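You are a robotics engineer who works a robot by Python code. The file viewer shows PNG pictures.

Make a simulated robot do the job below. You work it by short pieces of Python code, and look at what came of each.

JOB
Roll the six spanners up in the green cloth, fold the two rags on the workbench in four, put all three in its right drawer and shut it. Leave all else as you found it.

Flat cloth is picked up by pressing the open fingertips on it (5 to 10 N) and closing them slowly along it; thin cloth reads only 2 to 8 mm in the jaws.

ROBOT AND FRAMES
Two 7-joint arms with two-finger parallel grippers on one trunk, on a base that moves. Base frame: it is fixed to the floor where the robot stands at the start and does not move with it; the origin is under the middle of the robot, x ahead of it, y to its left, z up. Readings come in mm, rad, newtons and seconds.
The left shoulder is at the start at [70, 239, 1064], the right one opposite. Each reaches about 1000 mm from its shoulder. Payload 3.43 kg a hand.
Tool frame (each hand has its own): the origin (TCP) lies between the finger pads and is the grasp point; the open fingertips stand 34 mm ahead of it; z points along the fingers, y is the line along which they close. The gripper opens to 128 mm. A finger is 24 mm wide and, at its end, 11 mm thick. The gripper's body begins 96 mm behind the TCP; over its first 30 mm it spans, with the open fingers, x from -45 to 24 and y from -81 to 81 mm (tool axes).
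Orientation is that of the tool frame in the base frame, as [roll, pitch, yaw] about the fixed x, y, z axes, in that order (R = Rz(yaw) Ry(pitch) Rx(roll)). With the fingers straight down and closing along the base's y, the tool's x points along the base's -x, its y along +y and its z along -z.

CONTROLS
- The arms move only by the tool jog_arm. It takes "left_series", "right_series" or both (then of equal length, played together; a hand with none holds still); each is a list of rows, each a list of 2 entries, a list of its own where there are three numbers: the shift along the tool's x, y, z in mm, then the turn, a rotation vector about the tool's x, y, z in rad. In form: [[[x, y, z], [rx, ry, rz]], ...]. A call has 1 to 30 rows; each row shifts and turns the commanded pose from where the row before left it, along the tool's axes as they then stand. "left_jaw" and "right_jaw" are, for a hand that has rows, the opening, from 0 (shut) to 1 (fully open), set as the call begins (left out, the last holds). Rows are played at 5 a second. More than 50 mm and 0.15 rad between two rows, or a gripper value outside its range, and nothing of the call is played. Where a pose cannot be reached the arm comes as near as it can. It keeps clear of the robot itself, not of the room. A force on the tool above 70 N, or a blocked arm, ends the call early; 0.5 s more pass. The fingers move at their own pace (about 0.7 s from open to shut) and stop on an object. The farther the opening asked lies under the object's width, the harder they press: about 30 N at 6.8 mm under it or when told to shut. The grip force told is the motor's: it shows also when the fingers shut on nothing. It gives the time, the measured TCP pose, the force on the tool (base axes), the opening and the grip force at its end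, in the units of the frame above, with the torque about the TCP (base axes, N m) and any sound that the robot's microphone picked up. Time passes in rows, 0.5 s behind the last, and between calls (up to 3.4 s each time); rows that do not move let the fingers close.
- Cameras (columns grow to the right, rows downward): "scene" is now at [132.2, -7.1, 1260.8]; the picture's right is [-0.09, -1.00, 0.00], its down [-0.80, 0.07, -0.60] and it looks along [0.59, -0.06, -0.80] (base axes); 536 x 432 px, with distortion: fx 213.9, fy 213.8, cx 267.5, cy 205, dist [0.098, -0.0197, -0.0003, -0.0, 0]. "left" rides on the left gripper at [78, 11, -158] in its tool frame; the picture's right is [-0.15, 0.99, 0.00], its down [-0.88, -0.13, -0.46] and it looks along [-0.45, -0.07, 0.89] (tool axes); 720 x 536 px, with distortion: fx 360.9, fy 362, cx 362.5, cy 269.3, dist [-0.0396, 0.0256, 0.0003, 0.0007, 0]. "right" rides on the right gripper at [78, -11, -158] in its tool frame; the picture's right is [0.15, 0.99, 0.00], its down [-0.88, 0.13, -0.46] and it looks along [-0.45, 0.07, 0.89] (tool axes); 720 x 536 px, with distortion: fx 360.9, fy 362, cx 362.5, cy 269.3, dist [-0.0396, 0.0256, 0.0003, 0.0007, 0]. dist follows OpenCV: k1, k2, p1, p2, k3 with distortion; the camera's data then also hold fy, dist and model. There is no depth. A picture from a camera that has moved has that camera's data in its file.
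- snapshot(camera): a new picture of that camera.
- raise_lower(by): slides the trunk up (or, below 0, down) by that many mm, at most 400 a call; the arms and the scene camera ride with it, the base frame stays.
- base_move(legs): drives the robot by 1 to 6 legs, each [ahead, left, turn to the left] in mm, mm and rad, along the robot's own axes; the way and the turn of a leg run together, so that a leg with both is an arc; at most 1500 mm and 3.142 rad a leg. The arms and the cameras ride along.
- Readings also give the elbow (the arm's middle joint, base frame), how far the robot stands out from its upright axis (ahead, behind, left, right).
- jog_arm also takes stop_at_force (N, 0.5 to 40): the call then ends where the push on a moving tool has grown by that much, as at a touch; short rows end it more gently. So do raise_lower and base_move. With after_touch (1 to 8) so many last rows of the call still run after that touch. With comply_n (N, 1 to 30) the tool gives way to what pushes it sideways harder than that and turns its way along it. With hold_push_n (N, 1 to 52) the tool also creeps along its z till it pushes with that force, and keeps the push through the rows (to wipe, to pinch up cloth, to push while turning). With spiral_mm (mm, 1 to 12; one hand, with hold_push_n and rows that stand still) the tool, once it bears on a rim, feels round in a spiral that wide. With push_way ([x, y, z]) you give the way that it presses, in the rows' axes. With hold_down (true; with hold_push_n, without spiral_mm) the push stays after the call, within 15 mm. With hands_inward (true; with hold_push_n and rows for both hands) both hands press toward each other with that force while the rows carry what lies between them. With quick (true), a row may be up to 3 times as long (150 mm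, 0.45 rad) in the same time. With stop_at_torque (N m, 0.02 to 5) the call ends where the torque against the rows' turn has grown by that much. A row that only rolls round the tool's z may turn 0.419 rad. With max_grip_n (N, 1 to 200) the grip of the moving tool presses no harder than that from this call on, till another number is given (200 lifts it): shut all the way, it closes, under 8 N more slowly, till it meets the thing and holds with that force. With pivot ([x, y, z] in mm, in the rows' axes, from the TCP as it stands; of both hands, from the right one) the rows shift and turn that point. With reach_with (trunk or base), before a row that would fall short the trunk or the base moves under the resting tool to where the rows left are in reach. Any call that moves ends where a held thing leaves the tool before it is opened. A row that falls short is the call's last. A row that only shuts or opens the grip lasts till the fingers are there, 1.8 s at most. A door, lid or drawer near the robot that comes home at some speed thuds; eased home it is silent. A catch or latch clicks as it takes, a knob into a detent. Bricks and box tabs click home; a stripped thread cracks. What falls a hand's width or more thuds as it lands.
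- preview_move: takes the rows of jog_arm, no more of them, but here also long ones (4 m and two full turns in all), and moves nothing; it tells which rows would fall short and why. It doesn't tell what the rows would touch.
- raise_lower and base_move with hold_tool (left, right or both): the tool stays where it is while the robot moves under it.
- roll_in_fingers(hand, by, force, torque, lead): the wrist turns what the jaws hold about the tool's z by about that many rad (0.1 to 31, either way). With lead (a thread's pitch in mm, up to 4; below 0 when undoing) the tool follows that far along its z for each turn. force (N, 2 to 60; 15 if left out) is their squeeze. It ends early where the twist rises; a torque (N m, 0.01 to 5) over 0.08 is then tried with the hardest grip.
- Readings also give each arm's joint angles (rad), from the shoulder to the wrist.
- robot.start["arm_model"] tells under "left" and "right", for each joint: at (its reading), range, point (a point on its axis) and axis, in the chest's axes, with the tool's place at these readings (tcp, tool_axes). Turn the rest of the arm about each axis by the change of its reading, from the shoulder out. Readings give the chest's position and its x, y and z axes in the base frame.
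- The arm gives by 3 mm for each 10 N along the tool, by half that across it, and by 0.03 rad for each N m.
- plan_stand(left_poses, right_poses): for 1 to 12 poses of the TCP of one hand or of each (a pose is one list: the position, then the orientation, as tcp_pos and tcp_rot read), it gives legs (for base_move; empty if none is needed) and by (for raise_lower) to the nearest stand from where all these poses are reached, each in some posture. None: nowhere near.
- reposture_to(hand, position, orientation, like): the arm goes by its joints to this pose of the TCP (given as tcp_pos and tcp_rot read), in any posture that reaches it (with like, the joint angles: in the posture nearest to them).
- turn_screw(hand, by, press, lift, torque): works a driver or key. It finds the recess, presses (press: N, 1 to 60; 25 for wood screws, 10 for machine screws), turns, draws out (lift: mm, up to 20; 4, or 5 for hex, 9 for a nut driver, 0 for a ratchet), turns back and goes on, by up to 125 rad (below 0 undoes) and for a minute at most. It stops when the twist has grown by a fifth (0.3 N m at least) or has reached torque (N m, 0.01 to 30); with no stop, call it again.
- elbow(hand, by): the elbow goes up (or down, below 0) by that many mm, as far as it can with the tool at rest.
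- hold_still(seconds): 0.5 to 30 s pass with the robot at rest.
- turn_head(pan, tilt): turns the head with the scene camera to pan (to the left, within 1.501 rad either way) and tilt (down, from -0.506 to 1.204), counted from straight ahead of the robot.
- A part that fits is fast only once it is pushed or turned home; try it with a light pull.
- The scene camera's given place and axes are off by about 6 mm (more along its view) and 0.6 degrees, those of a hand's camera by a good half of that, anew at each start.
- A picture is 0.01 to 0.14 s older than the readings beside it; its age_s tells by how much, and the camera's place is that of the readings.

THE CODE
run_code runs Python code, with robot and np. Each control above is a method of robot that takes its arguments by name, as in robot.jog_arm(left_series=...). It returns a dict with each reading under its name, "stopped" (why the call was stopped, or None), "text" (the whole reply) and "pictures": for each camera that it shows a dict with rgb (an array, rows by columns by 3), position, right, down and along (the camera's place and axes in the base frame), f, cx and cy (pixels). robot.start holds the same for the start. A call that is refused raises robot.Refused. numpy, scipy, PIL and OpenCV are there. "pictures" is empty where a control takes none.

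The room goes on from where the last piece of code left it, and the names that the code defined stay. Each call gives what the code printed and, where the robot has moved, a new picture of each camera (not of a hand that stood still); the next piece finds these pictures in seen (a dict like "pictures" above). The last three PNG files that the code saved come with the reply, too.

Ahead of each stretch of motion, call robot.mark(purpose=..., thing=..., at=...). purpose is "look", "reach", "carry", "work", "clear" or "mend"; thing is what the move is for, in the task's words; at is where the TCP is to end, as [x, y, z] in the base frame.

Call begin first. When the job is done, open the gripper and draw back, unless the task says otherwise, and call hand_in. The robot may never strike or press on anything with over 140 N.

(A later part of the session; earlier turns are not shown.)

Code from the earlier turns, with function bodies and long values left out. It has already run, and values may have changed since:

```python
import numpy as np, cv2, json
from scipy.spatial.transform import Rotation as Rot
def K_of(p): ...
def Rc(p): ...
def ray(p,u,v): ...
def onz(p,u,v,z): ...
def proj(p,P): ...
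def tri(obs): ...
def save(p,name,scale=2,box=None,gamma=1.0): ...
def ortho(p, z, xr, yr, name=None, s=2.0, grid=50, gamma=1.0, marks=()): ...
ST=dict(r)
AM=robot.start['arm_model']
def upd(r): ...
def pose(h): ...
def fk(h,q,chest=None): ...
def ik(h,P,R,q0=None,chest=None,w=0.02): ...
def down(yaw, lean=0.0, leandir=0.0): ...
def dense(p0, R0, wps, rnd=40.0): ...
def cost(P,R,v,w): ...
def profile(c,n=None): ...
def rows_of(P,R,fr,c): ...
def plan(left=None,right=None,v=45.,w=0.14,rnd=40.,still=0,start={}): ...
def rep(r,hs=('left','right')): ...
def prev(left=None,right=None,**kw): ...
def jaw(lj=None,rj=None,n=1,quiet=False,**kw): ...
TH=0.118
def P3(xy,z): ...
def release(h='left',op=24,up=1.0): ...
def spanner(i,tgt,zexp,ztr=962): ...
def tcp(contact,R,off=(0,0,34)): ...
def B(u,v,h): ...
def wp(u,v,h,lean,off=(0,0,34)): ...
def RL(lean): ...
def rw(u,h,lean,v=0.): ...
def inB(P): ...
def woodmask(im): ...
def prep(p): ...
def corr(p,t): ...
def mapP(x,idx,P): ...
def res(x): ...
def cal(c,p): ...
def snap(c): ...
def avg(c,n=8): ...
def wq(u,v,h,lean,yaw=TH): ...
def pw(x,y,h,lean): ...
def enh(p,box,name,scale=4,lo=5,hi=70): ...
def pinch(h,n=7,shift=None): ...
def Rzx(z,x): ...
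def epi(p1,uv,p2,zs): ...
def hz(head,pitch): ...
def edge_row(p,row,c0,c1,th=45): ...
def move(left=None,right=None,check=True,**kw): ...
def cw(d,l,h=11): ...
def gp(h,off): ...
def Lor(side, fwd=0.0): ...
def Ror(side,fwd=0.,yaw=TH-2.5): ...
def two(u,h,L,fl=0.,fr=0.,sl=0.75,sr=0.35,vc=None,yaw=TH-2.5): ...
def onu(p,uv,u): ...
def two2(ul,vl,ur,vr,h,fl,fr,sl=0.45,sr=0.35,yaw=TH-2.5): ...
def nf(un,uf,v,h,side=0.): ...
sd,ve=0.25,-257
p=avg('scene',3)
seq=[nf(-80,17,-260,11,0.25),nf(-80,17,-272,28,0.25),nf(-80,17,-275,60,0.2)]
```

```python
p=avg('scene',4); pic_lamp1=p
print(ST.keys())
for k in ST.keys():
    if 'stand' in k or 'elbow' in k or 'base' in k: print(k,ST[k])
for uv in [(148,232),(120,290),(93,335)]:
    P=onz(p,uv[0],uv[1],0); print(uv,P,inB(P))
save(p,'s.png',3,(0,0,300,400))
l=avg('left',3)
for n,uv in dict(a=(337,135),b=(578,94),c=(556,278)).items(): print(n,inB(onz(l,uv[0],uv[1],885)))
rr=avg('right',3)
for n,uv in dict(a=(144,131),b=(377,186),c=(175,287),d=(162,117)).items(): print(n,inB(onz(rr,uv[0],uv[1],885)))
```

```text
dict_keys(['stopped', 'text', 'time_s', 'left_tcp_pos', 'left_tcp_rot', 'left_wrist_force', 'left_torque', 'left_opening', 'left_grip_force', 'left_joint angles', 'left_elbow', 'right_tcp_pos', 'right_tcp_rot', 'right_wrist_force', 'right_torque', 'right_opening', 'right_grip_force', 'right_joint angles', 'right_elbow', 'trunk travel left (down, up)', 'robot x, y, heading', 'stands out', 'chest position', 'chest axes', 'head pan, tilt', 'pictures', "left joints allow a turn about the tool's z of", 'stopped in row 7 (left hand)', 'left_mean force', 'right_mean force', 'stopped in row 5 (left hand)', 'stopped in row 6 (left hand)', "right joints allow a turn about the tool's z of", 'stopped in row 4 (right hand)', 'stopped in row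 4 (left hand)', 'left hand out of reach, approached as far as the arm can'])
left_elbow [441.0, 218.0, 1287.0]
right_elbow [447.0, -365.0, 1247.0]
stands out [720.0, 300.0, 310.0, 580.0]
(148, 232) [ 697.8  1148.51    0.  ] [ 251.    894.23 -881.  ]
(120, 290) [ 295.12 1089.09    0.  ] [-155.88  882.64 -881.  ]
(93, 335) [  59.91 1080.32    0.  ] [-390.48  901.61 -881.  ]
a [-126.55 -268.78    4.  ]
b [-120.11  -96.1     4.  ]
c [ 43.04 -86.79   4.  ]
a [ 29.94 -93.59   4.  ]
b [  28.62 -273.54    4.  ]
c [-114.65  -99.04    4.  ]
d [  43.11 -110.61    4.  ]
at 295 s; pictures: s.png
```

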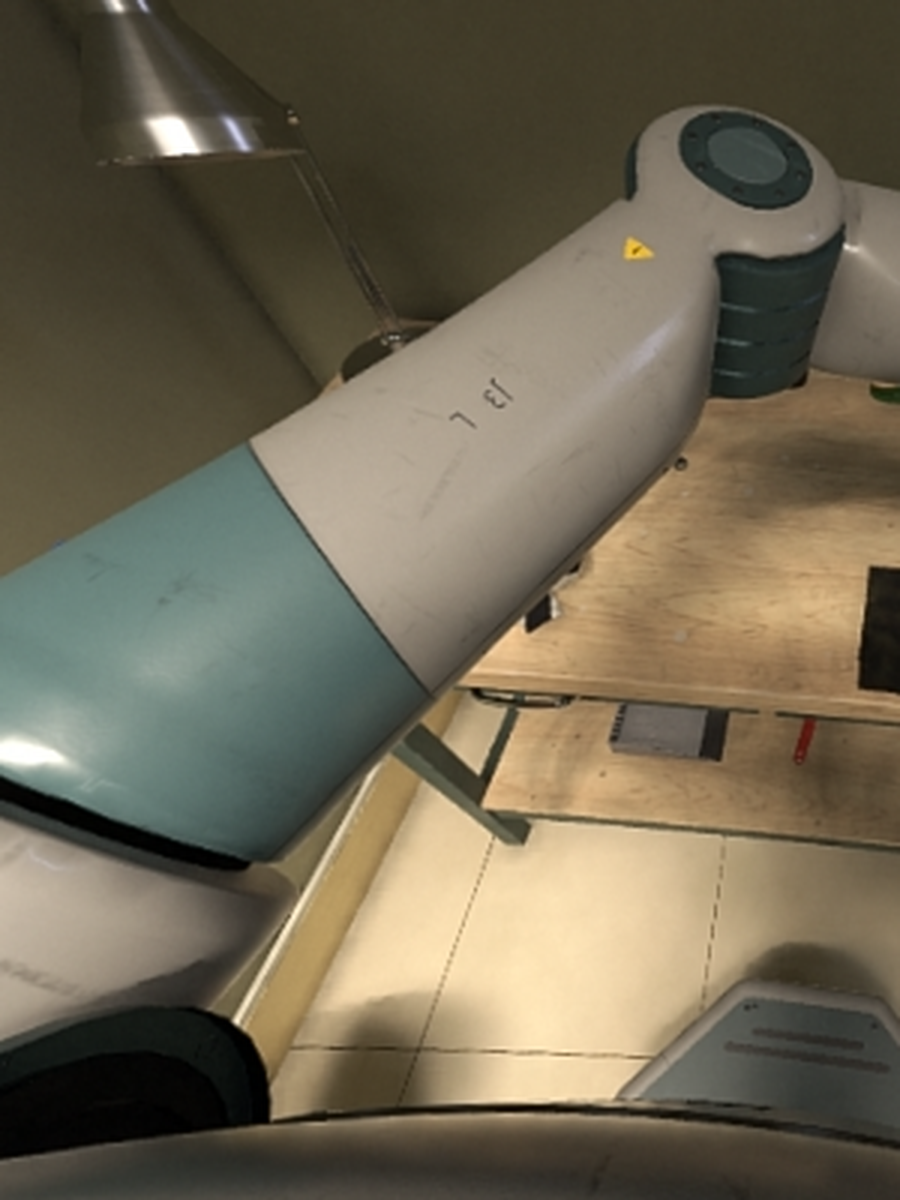

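```python
robot.mark(purpose='reach',thing='striped rag',at=[484,110,974])
r=upd(robot.base_move(legs=[[0,170,0]])); rep(r); print(r['robot x, y, heading'],r['stands out'])
p=avg('scene',4); pic_lamp2=p
save(p,'s.png',3,(0,0,300,300))
```

```text
t=297.6 stopped=None
 left pos [484.4, 104.5, 973.4] rot [2.932, 0.117, -3.056] F [0.0, 0.2, 0.5] open 15.0 grip 0.0 q [1.64, -0.32, -1.82, 1.38, 1.59, -1.53, 1.68]
 right pos [589.3, 117.9, 973.8] rot [-2.943, 0.113, 0.143] F [1.2, 0.6, 0.2] open 14.7 grip 0.1 q [1.52, 0.74, -1.66, 1.7, -1.42, 1.37, 0.91]
[-35.2, 257.2, 0.111] [720.0, 300.0, 310.0, 580.0]
at 298 s; pictures: scene, right, left, s.png
```

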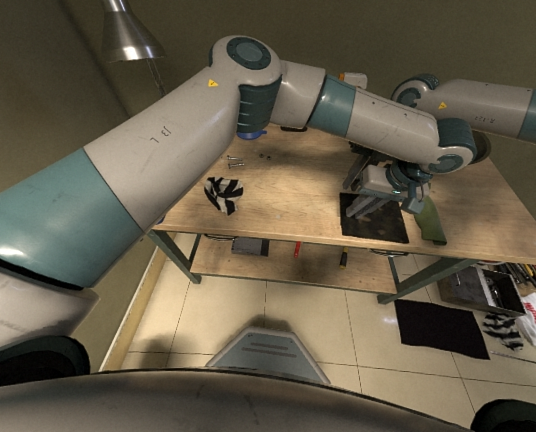

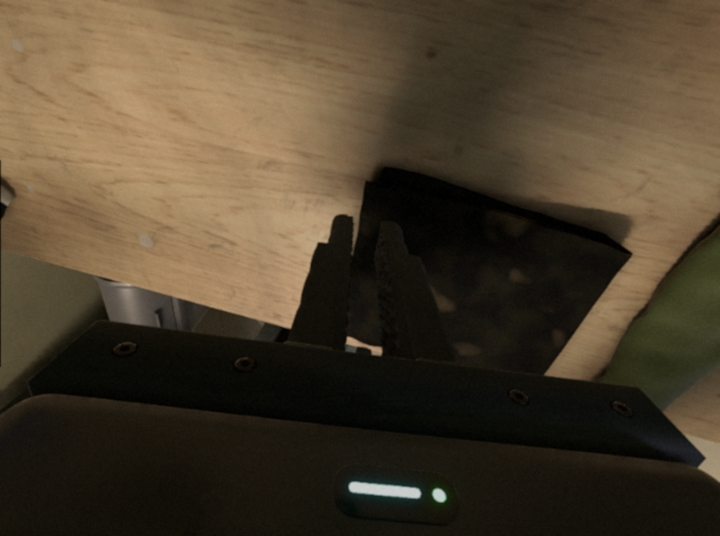

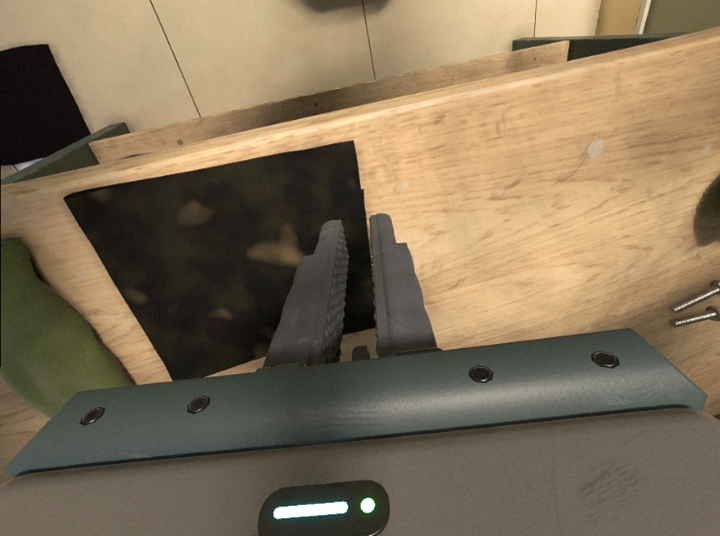

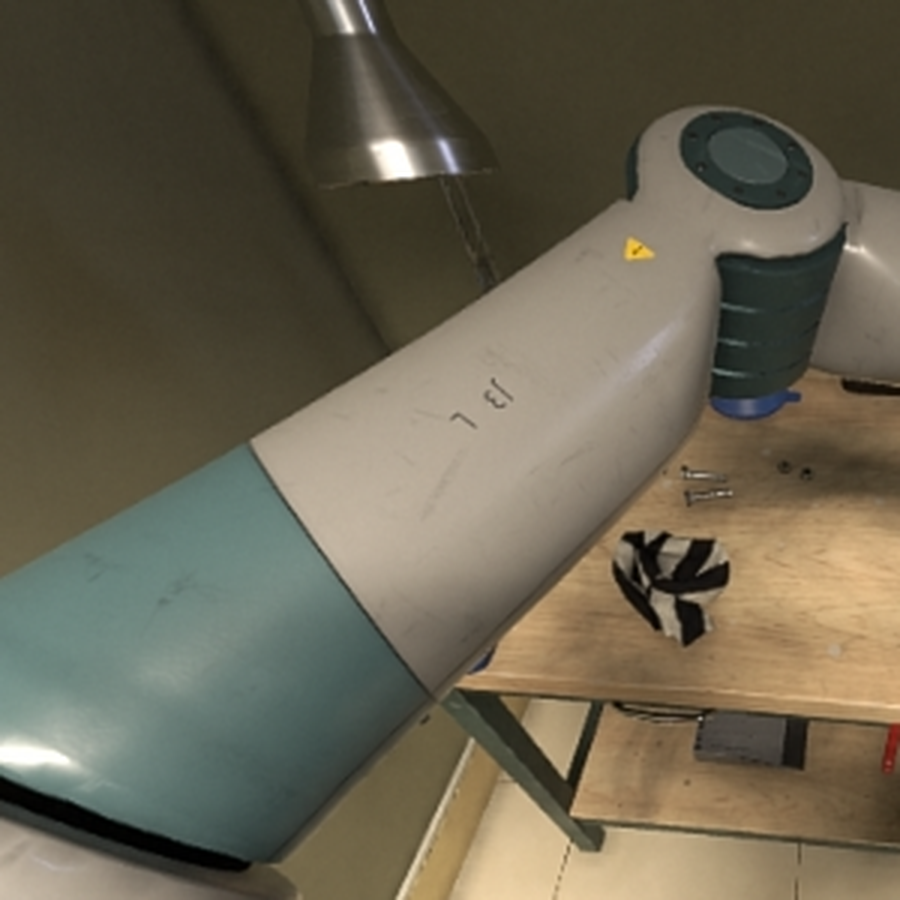

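```python
print('rim L',tri([(pic_lamp1,97/3,163/3),(pic_lamp2,318/3,186/3)]))
print('rim R',tri([(pic_lamp1,305/3,150/3),(pic_lamp2,497/3,170/3)]))
print('neck',tri([(pic_lamp1,130/3,8/3),(pic_lamp2,355/3,33/3)]))
for uv in [(688,643),(712,625),(730,575),(615,570),(660,535)]:
    P=onz(pic_lamp2,uv[0]/3,uv[1]/3,890);print(uv,P,inB(P))
```

```text
rim L (array([ 578.59,  753.97, 1216.83]), [0.012276942463226383, 0.012276942463594065])
rim R (array([ 684.74,  672.52, 1199.86]), [0.272359114857343, 0.2723591148568971])
neck (array([ 664.59,  735.12, 1284.65]), [1.0618337624325673, 1.0618337624328258])
(688, 643) [437.47 468.08 890.  ] [-87.62 249.19   9.  ]
(712, 625) [464.75 450.72 890.  ] [-62.58 228.74   9.  ]
(730, 575) [534.62 451.61 890.  ] [  6.9  221.39   9.  ]
(615, 570) [512.64 578.8  890.  ] [  0.05 350.29   9.  ]
(660, 535) [574.19 548.39 890.  ] [ 57.59 312.84   9.  ]
at 298 s; pictures: none, as the robot has not moved
```

```python
Rl=down(TH)
T=tcp(B(-5,265,115),Rl)
wps=[(tcp(B(-60,0,105),down(TH,0.05,-np.pi/2)),down(TH,0.05,-np.pi/2)),(T,Rl)]
q,e1,e2=ik('left',T,Rl);print(q,e1,e2,fk('left',q)[2][3],fk('left',q)[2][5])
robot.mark(purpose='reach',thing='striped rag',at=T.round().tolist())
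r=move(left=wps,lj=36,v=45,rnd=60);print(r['left_elbow'])
l=avg('left',4);pl1=l;save(l,'l.png',2)
ps1=avg('scene',4)
```

```text
[ 1.71  0.66 -1.77  1.89  1.64 -1.43  1.22] 0.013933611640239093 0.00010256717736406661 [ 337.73  776.21 1311.3 ] [ 517.64  493.46 1266.01]
t=300.2 stopped=None
 left pos [517.1, 494.7, 1029.7] rot [3.142, -0.002, -3.025] F [-0.4, -0.7, 0.2] open 36.1 grip 0.1 q [1.7, 0.67, -1.74, 1.91, 1.64, -1.45, 1.23] left joints allow a turn about the tool's z of: [4.189, -1.745]
[336.0, 780.0, 1307.0]
at 300 s; pictures: scene, left, l.png
```

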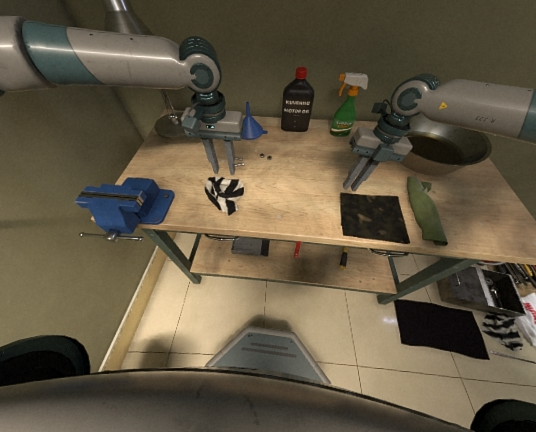

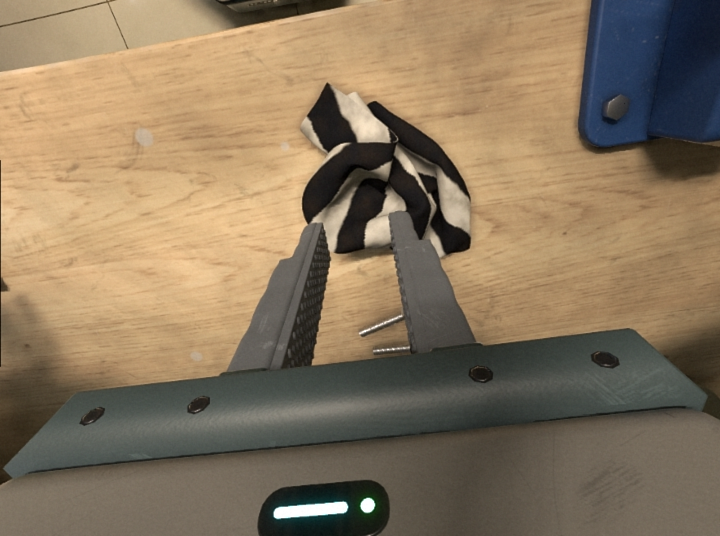

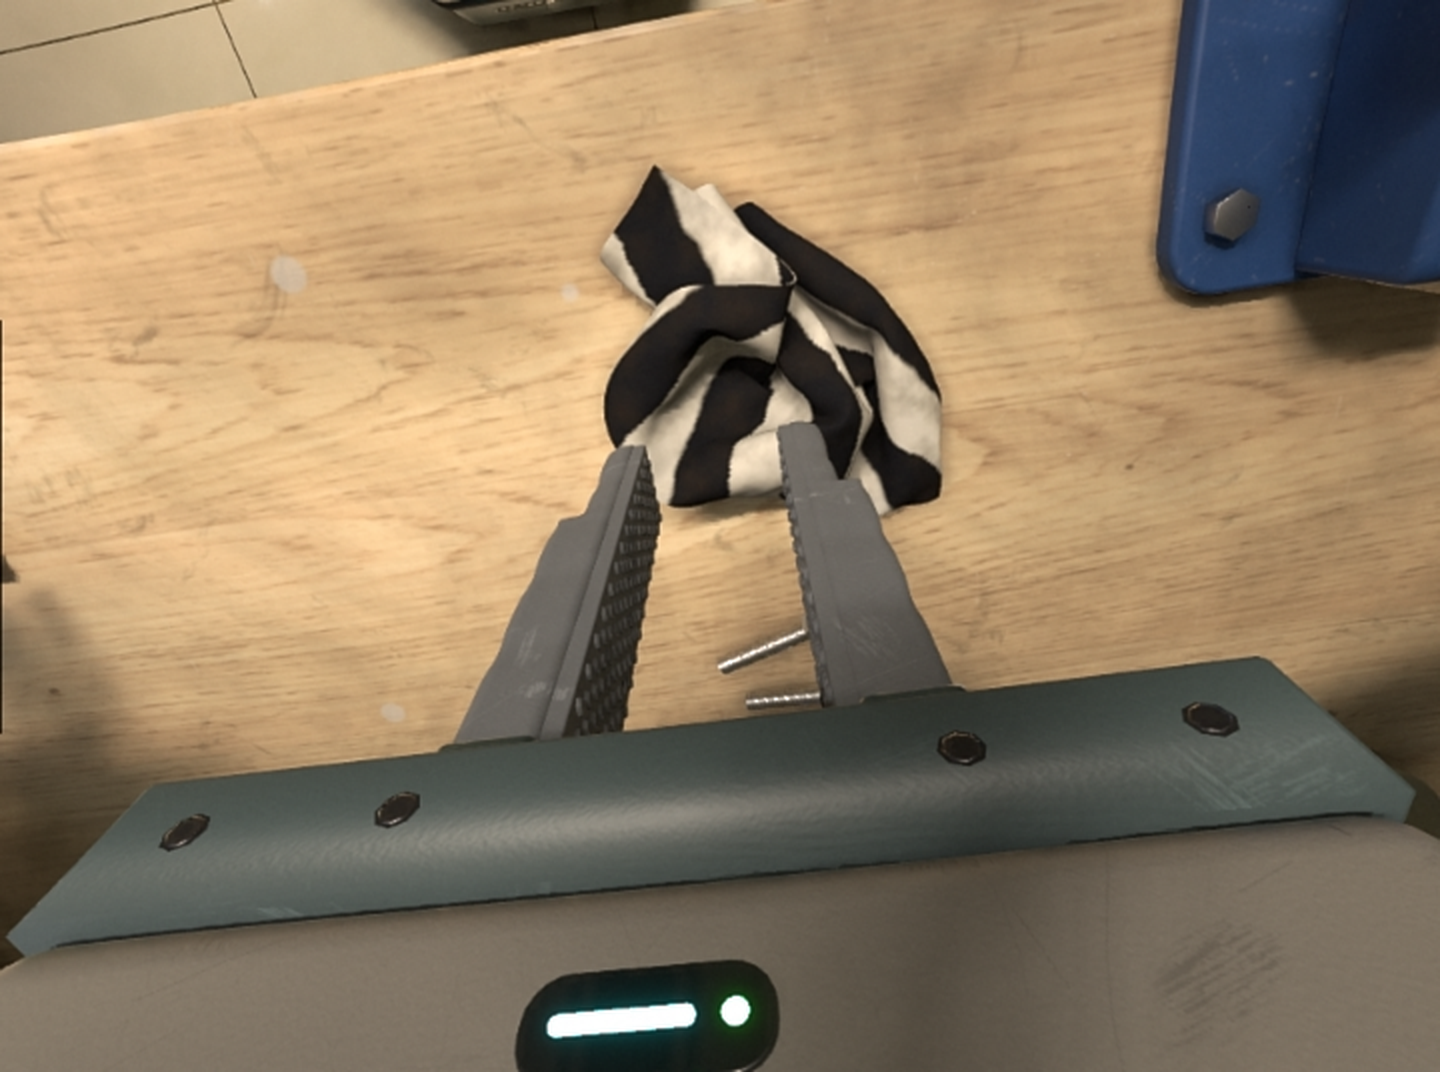

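```python
l=avg('left',12);pl1=l
save(l,'l.png',6,(285,70,485,270),gamma=0.7)
s=avg('scene',12);ps1=s
save(s,'s.png',16,(195,165,255,220),gamma=0.8)
rr=avg('right',8);save(rr,'r.png',2,None,gamma=0.6)
```

```text
at 300 s; pictures: l.png, s.png, r.png
```

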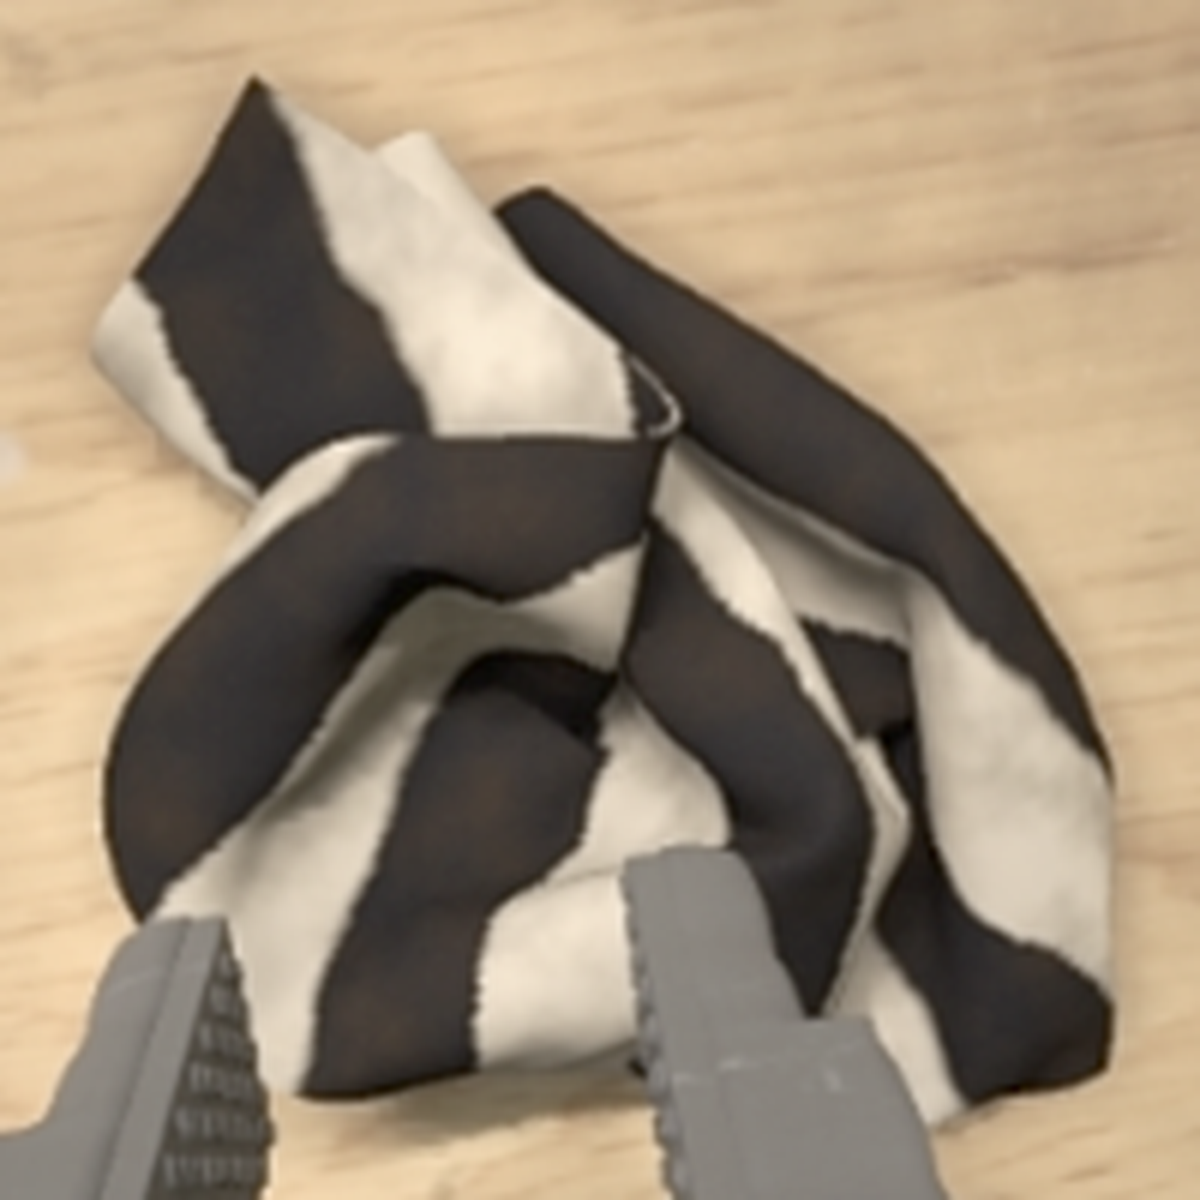

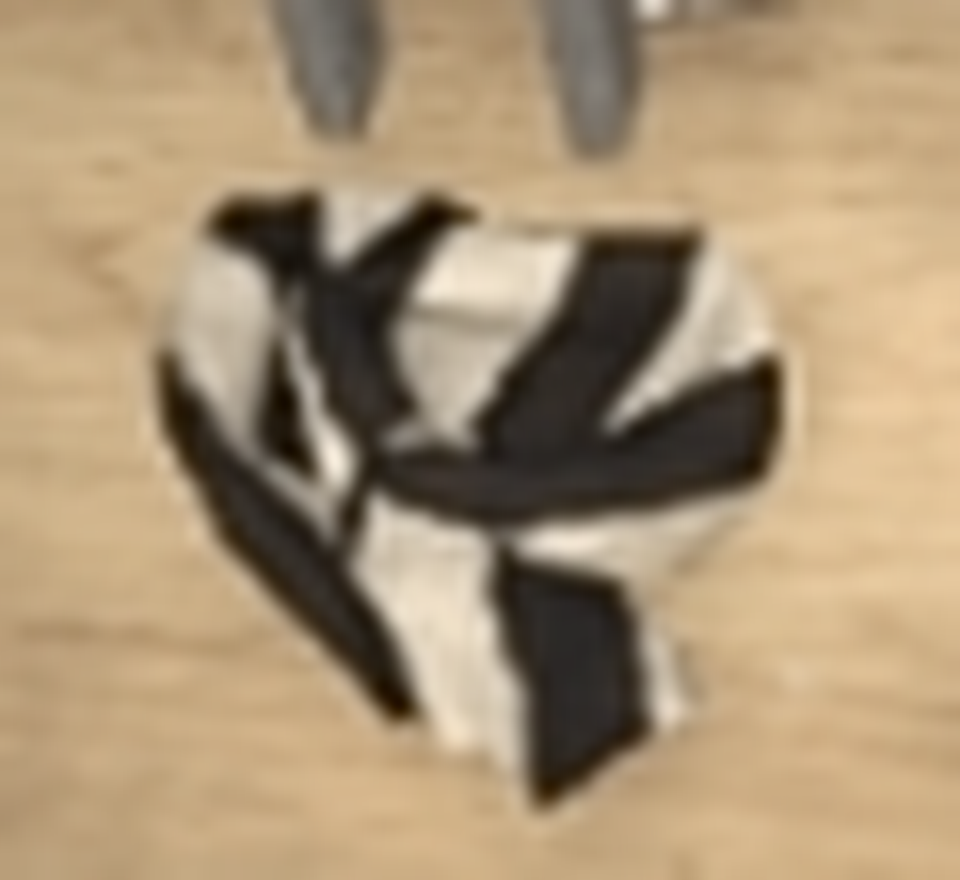

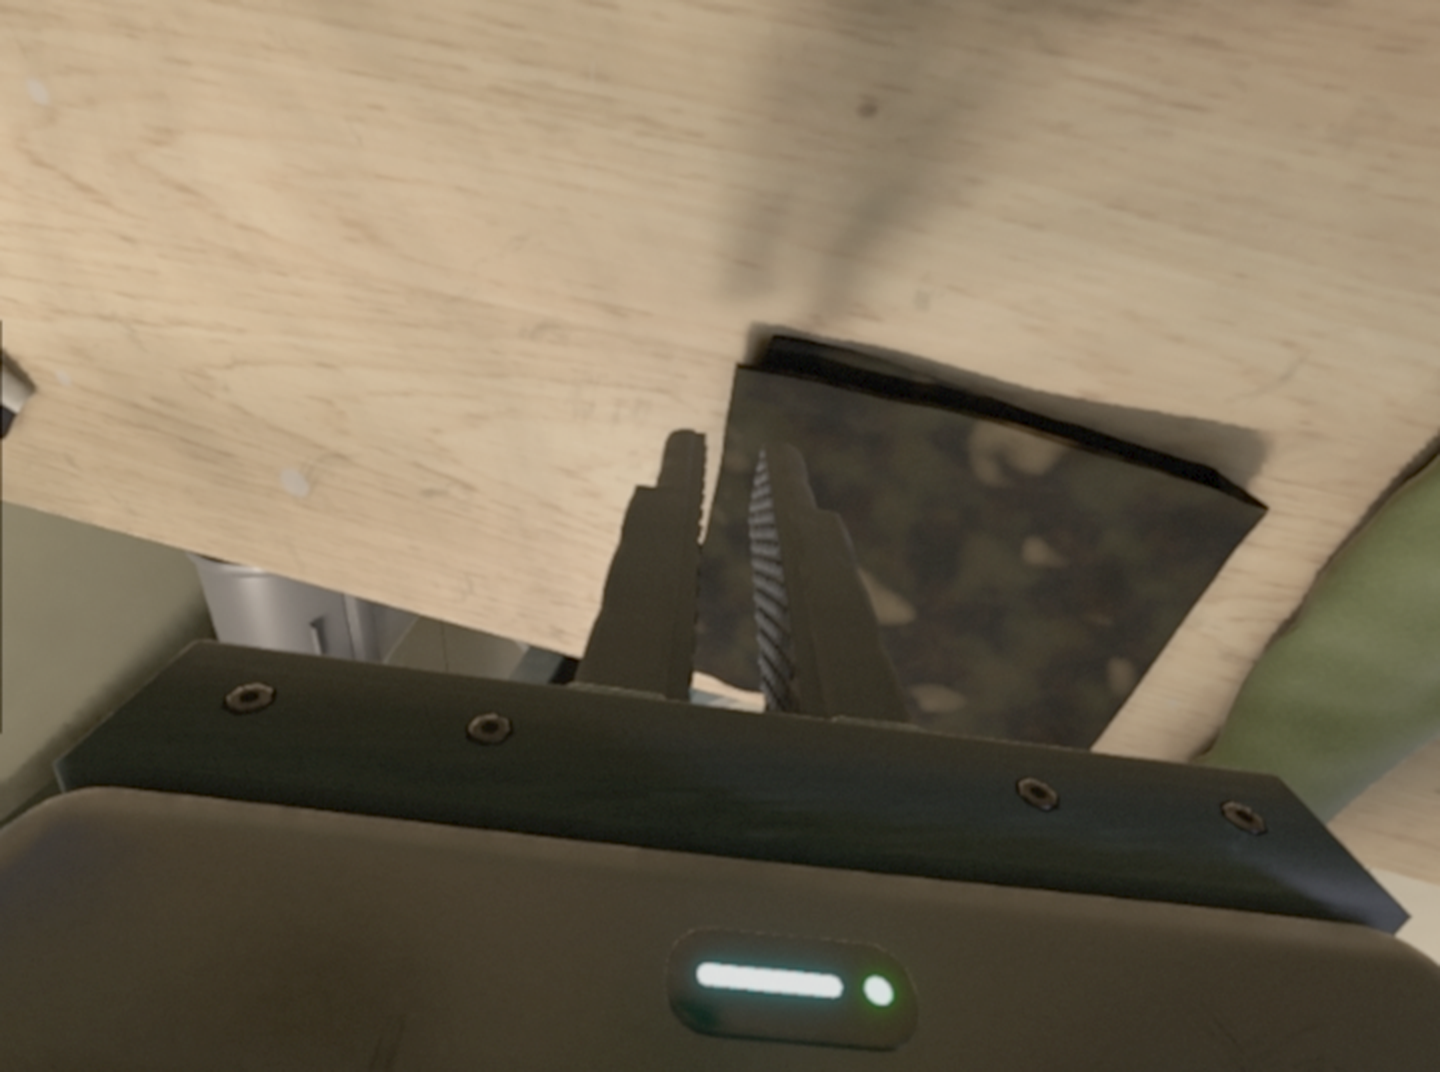

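```python
def Lp(x,y): return (285+(x+.5)/6-.5,70+(y+.5)/6-.5)
def Sp(x,y): return (195+(x+.5)/16-.5,165+(y+.5)/16-.5)
pairs={'corner':((255,74),(538,812)),'blackedgeL':((135,278),(648,730)),'foldL':((92,345),(695,715)),'whitefold':((420,133),(450,750)),'blackfold':((535,187),(400,722)),'curl':((682,420),(368,465)),'farblack':((303,1095),(700,235))}
for k,(a,b) in pairs.items():
    X,e=tri([(pl1,*Lp(*a)),(ps1,*Sp(*b))]);print(k,X,inB(X),np.round(e,1))
ortho(pl1,890,(410,610),(420,620),'o.png',5,20,0.8)
```

```text
corner [434.98 473.99 885.78] [-89.41 255.34   4.78] [0.2 0.2]
blackedgeL [457.47 457.74 888.02] [-68.98 236.57   7.02] [0.7 0.7]
foldL [465.61 450.87 884.16] [-61.71 228.78   3.16] [0.9 0.9]
whitefold [442.39 494.21 889.91] [-79.67 274.56   8.91] [0.5 0.5]
blackfold [449.31 508.3  885.01] [-71.13 287.74   4.01] [0.8 0.8]
curl [474.49 519.73 931.2 ] [-44.78 296.12  50.2 ] [5.1 5.1]
farblack [558.78 475.15 920.07] [ 33.66 241.93  39.07] [0.4 0.4]
at 300 s; pictures: o.png
```

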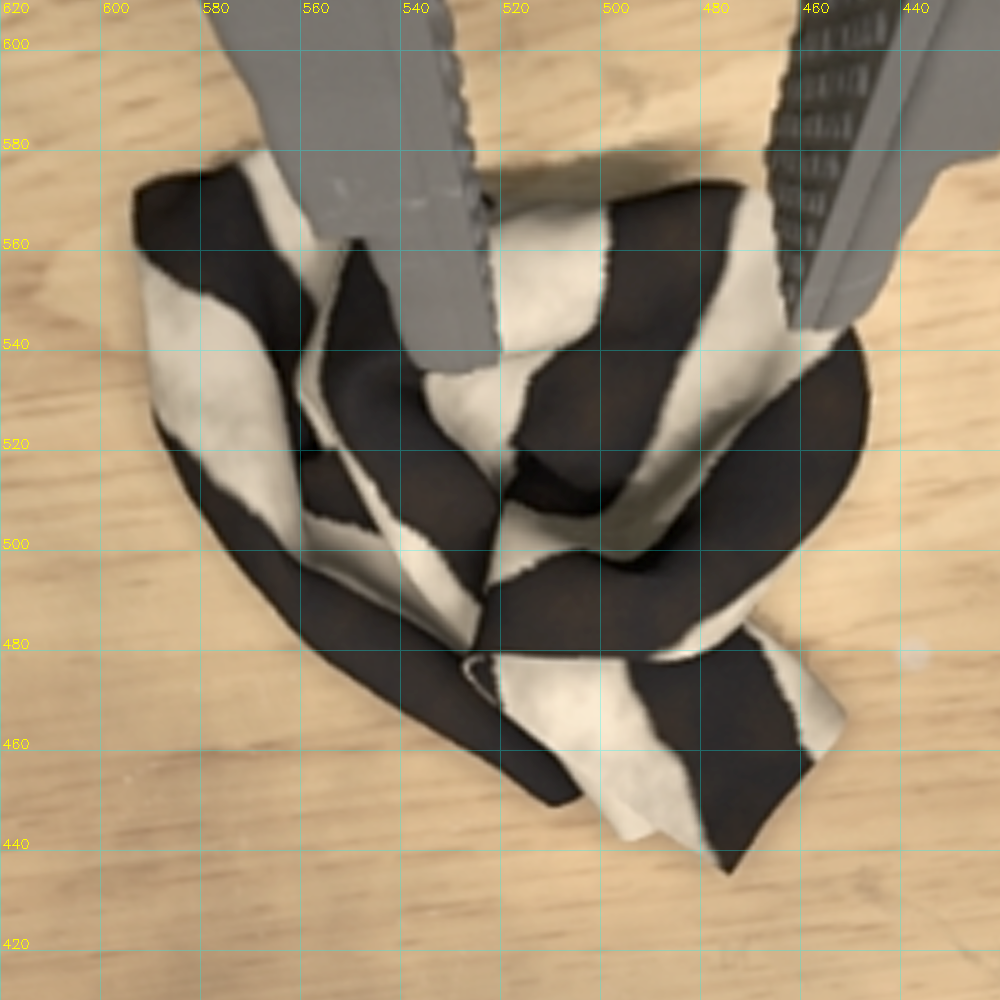

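```python
yaw=0.3;n=np.array([np.cos(yaw),np.sin(yaw),0]);c=np.array([-np.sin(yaw),np.cos(yaw),0])
C=np.array([435,474,881.])+9*n-5*c
Rl=down(yaw)
T=tcp(C+[0,0,16],Rl);print(T)
robot.mark(purpose='reach',thing='striped rag corner',at=tcp(C,Rl).round().tolist())
r=move(left=[(T+[4,0,35],Rl),(T,Rl)],lj=25,v=30,rnd=25);print(r['left_elbow'])
l=avg('left',8);pl2=l;save(l,'l.png',5,(250,110,470,310),gamma=0.7)
```

```text
[445.08 471.88 931.  ]
t=302.1 stopped=None
 left pos [445.6, 471.5, 931.1] rot [-3.138, 0.004, -2.838] F [-0.4, -0.2, 0.1] open 25.1 grip 0.0 q [1.55, 0.67, -1.84, 2.11, 1.4, -1.34, 1.65] left joints allow a turn about the tool's z of: [4.538, -1.396]
[336.0, 783.0, 1251.0]
at 302 s; pictures: scene, left, l.png
```

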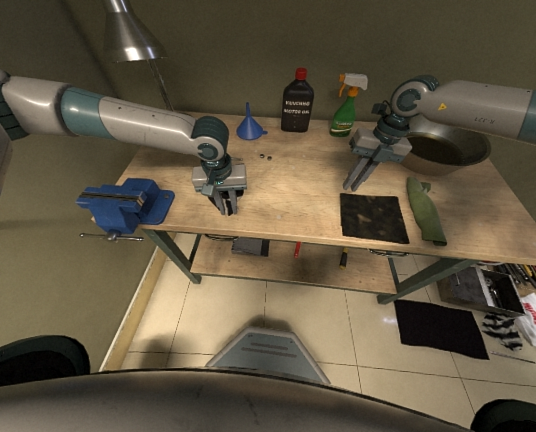

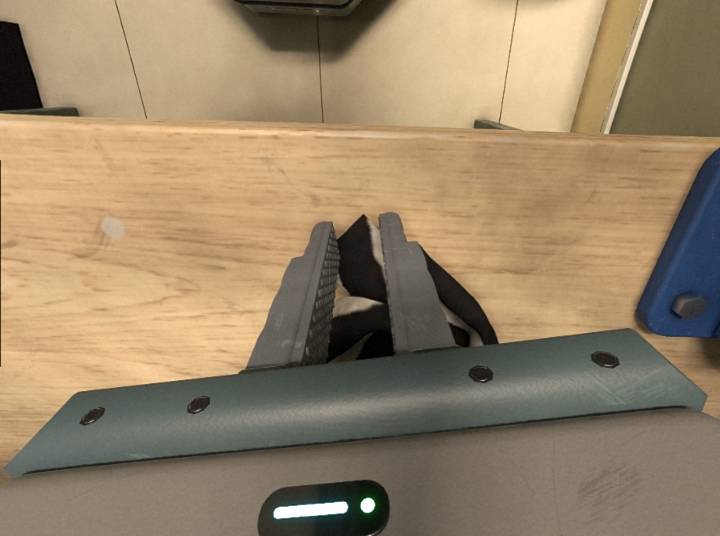

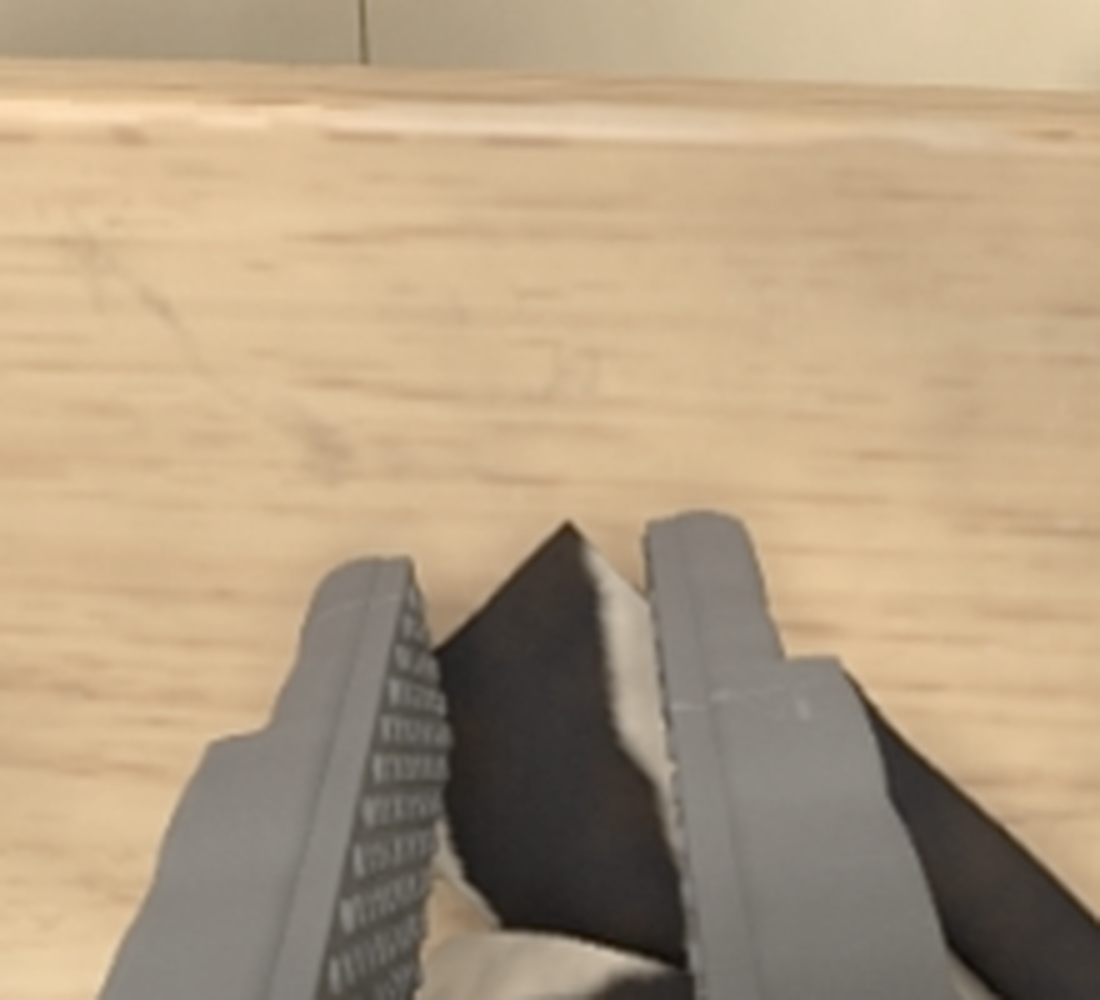

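```python
X,e=tri([(pl1,*Lp(255,74)),(ps1,*Sp(538,812)),(pl2,250+568.5/5-.5,110+520.5/5-.5)]);print(X,e)
C=np.array([X[0],X[1],881.])+10.5*n-4*c
T=tcp(C+[0,0,4],Rl);print(T)
r=move(left=[(T,Rl)],v=8,quiet=True)
r=pinch('left',7)
l=avg('left',4);save(l,'l.png',5,(250,110,470,310),gamma=0.7)
```

```text
[434.75 473.99 885.53] [0.17196714397480942, 0.44886036269781077, 0.5331450501687791]
[445.96 473.27 919.  ]
t=306.5 stopped=None
 left pos [446.7, 473.5, 915.5] rot [-3.14, 0.002, -2.841] F [0.0, 0.2, 7.3] open 2.2 grip 6.6 q [1.52, 0.67, -1.84, 2.09, 1.37, -1.33, 1.64] left_mean force: [-0.35, 0.28, 6.98] right_mean force: [1.23, 0.77, 0.07] left joints allow a turn about the tool's z of: [4.538, -1.396]
at 307 s; pictures: scene, left, l.png
```

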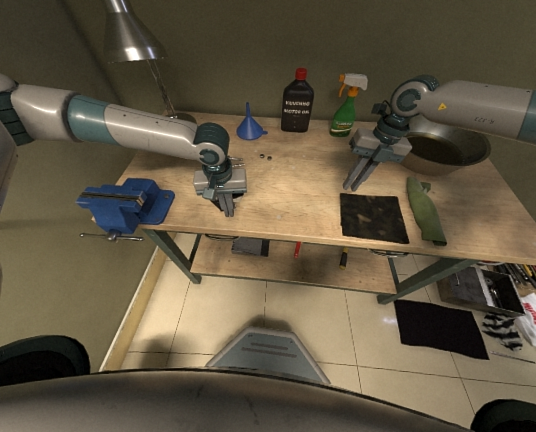

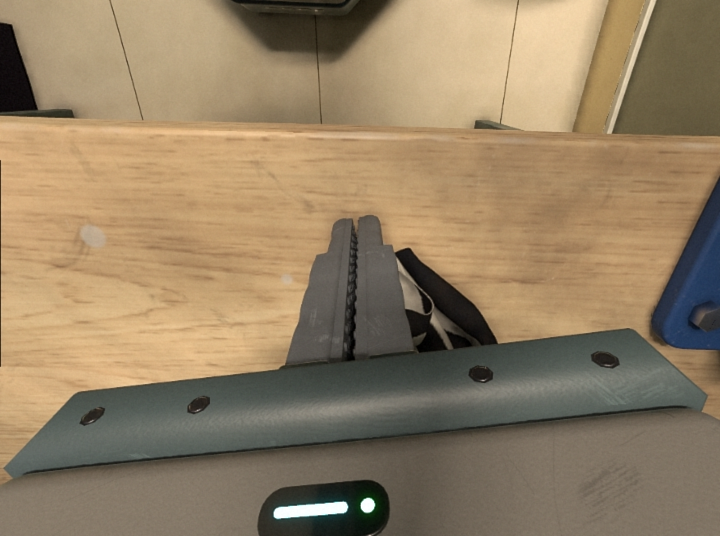

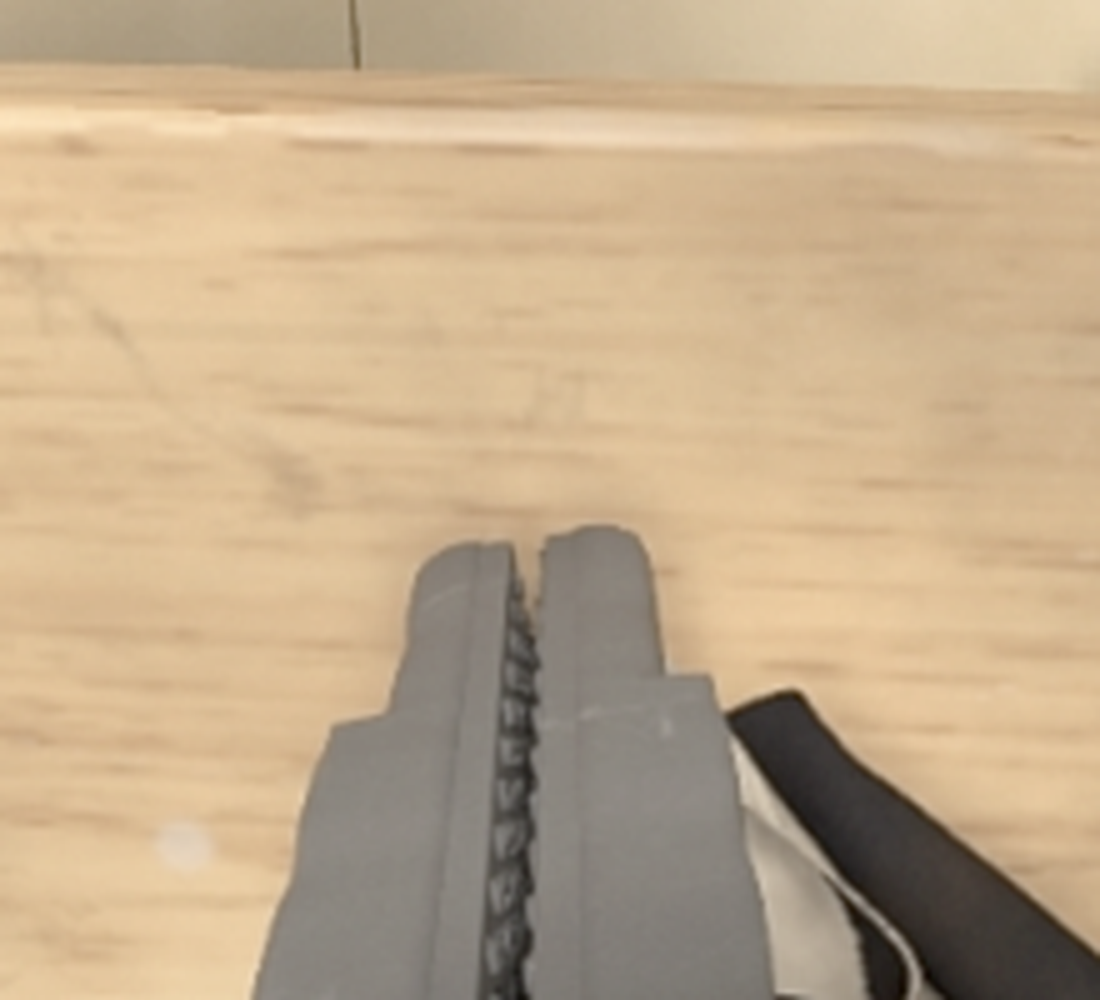

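```python
HU,HV=10,110
def Lh(lean,yaw=0.3,ld=TH+np.pi/2+0.5): return down(yaw,lean,ld)
Lw=[(tcp(B(-68,245,50),Lh(0)),Lh(0)),(tcp(B(HU-10,HV+25,210),Lh(0.2)),Lh(0.2)),(tcp(B(HU,HV,320),Lh(0.42)),Lh(0.42)),(tcp(B(HU,HV,440),Lh(0.6)),Lh(0.6))]
hd=1.2
Rw=hz(hd,0.17);Pw=B(HU,HV,235)-200*np.array([np.cos(hd),np.sin(hd),0])
print(Pw)
q=None
for P,R in Lw:
    q,e1,e2=ik('left',P,R,q);print(q,round(e1,1),round(e2,3),fk('left',q)[2][3],fk('left',q)[2][5])
P0,R0=pose('right')
from scipy.spatial.transform import Slerp
sl=Slerp([0,1],Rot.concatenate([R0,Rw]));q=None
for t in np.linspace(0.2,1,5):
    q,e1,e2=ik('right',P0+(Pw-P0)*t,sl(t),q);print(q,round(e1,1),round(e2,3),fk('right',q)[2][3],fk('right',q)[2][5])
print(AM['right']['range'],AM['left']['range'])
prev(Lw,[((P0+Pw)/2+[0,-20,20],sl(0.5)),(Pw,Rw)])
```

```text
[ 478.34  154.95 1116.  ]
[ 1.59  0.66 -1.8   2.07  1.48 -1.38  1.61] 0.0 0.0 [ 341.69  776.63 1268.89] [ 457.41  466.22 1201.01]
[ 1.76  0.5  -1.59  1.87  1.69 -1.4   1.57] 0.0 0.0 [ 374.21  719.52 1342.8 ] [ 506.8   408.71 1355.62]
[ 1.85  0.54 -1.45  1.87  1.76 -1.35  1.56] 0.0 0.0 [ 355.3   734.71 1378.21] [ 486.97  431.06 1447.54]
[ 1.95  0.58 -1.32  1.81  1.85 -1.34  1.52] 0.0 0.0 [ 330.87  749.03 1414.64] [ 462.43  465.59 1543.85]
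[ 1.5   0.89 -1.6   1.96 -1.59  1.16  0.86] 0.0 0.0 [ 391.7  -251.89 1246.7 ] [ 547.49   47.39 1224.26]
[ 1.45  1.03 -1.55  2.17 -1.78  0.94  0.8 ] 0.0 0.0 [ 348.53 -295.29 1239.68] [ 483.97   14.22 1225.41]
[ 1.37  1.16 -1.52  2.31 -1.96  0.68  0.69] 0.0 0.0 [ 303.9  -328.86 1230.23] [ 435.54  -17.99 1210.89]
[ 1.28  1.25 -1.51  2.37 -2.13  0.36  0.55] 0.0 0.0 [ 266.15 -350.67 1222.31] [ 405.26  -44.65 1185.67]
[ 1.22  1.3  -1.56  2.37 -2.27  0.01  0.4 ] 0.0 0.0 [ 246.82 -359.84 1218.02] [ 394.07  -61.83 1155.98]
[[-1.15192, 2.96706], [-0.40143, 2.56563], [-2.56563, 2.56563], [0.03491, 2.51327], [-2.86234, 2.86234], [-2.00713, 2.00713], [-3.00197, 3.00197]] [[-1.15192, 2.96706], [-0.40143, 2.56563], [-2.56563, 2.56563], [0.03491, 2.51327], [-2.86234, 2.86234], [-2.00713, 2.00713], [-3.00197, 3.00197]]
every row is in reach
at 307 s; pictures: scene
```

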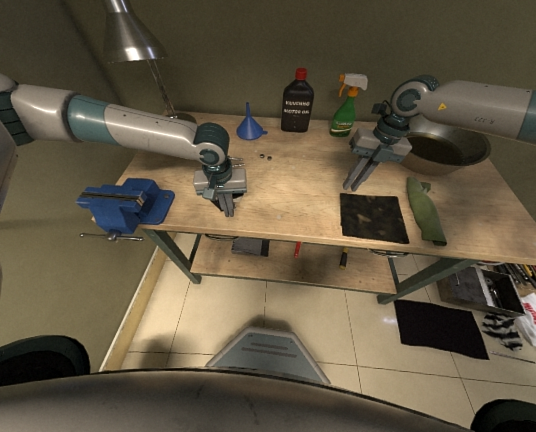

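```python
HU,HV=40,120
Lw=[(tcp(B(-68,245,50),Lh(0)),Lh(0)),(tcp(B(HU-15,HV+20,210),Lh(0.2)),Lh(0.2)),(tcp(B(HU,HV,320),Lh(0.42)),Lh(0.42)),(tcp(B(HU,HV,440),Lh(0.6)),Lh(0.6))]
hd=1.15
Rw=hz(hd,0.3);Pw=B(HU,HV,235)-200*np.array([np.cos(hd),np.sin(hd),0])
sl=Slerp([0,1],Rot.concatenate([R0,Rw]))
print(ik('right',Pw,Rw))
robot.mark(purpose='work',thing='striped rag: lift it by a corner to open it',at=Lw[-1][0].round().tolist())
r=move(left=Lw,right=[((P0+Pw)/2+[0,-25,20],sl(0.5)),(Pw,Rw)],lj=0,rj=50,v=28,w=0.1,rnd=50,max_grip_n=200)
```

```text
(array([ 1.2 ,  1.22, -1.42,  2.38, -2.21,  0.28,  0.43]), np.float64(0.02299745730905381), np.float64(0.00029566029912708616))
t=311.4 stopped=None
 left pos [569.5, 367.9, 1345.1] rot [-2.574, 0.175, -2.791] F [-0.1, 0.0, 0.1] open 2.2 grip 7.0 q [1.94, 0.57, -1.33, 1.72, 1.86, -1.36, 1.44]
 right pos [497.8, 171.1, 1116.0] rot [3.131, -1.264, 1.157] F [-2.0, 4.7, -2.1] open 49.7 grip 0.0 q [1.24, 1.23, -1.45, 2.4, -2.24, 0.29, 0.47] left joints allow a turn about the tool's z of: [4.363, -1.571] right joints allow a turn about the tool's z of: [2.967, -4.014]
at 311 s; pictures: scene, right, left
```

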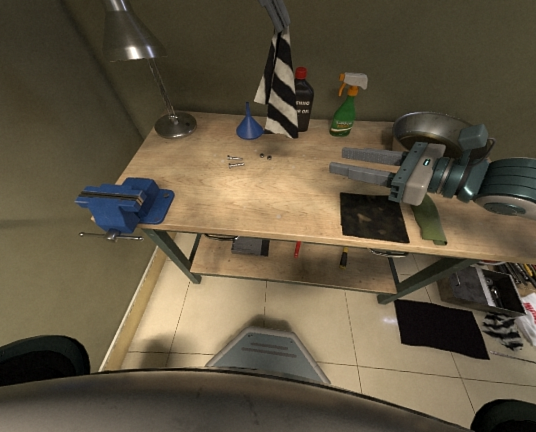

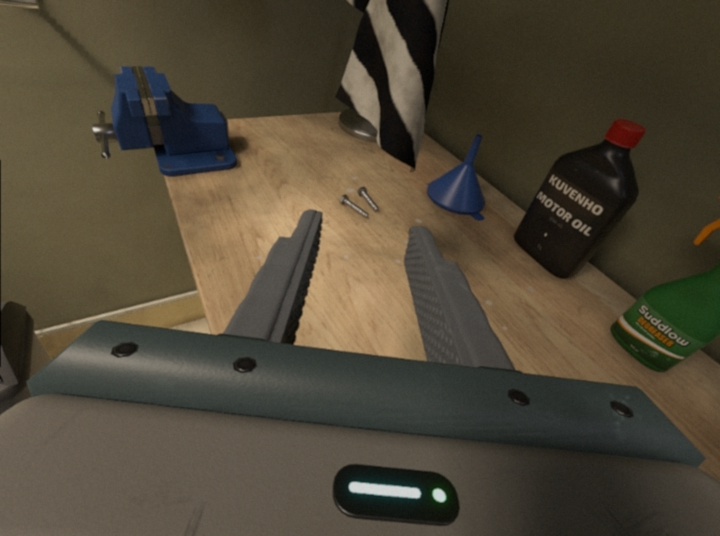

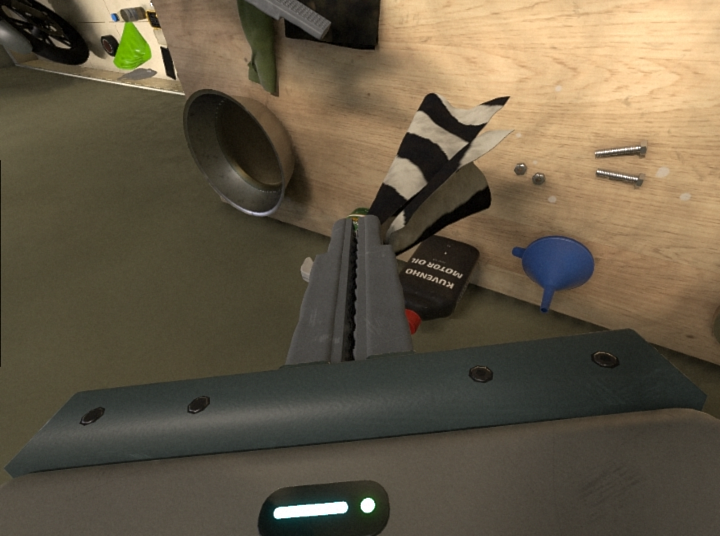

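```python
r=jaw(lj=0,n=3,max_grip_n=200)
r=upd(robot.hold_still(seconds=6));rep(r)
def three(n=3):
    return avg('scene',n),avg('left',n),avg('right',n)
s,l,rr=three()
save(s,'s.png',7,(225,0,335,150),gamma=0.8)
save(l,'l.png',4,(290,60,560,300),gamma=0.8)
save(rr,'r.png',4,(290,0,510,200),gamma=0.7)
```

```text
t=315.5 stopped=None
 left pos [569.7, 368.1, 1345.1] rot [-2.573, 0.175, -2.791] F [0.1, 0.2, -0.1] open 2.2 grip 5.8 q [1.94, 0.57, -1.33, 1.72, 1.86, -1.36, 1.44] left_mean force: [0.01, 0.1, -0.05] right_mean force: [-2.0, 4.7, -2.1] left joints allow a turn about the tool's z of: [4.363, -1.571]
t=321.5 stopped=None
 left pos [569.7, 368.1, 1345.1] rot [-2.573, 0.175, -2.791] F [0.1, 0.2, 0.1] open 2.2 grip 6.9 q [1.94, 0.57, -1.33, 1.72, 1.86, -1.36, 1.44]
 right pos [497.8, 171.2, 1115.9] rot [3.135, -1.264, 1.154] F [-2.0, 4.6, -2.1] open 49.7 grip 0.0 q [1.24, 1.23, -1.45, 2.4, -2.24, 0.29, 0.47] left_mean force: [0.06, 0.13, 0.0] right_mean force: [-1.97, 4.62, -2.0]
at 322 s; pictures: scene, s.png, l.png, r.png
```

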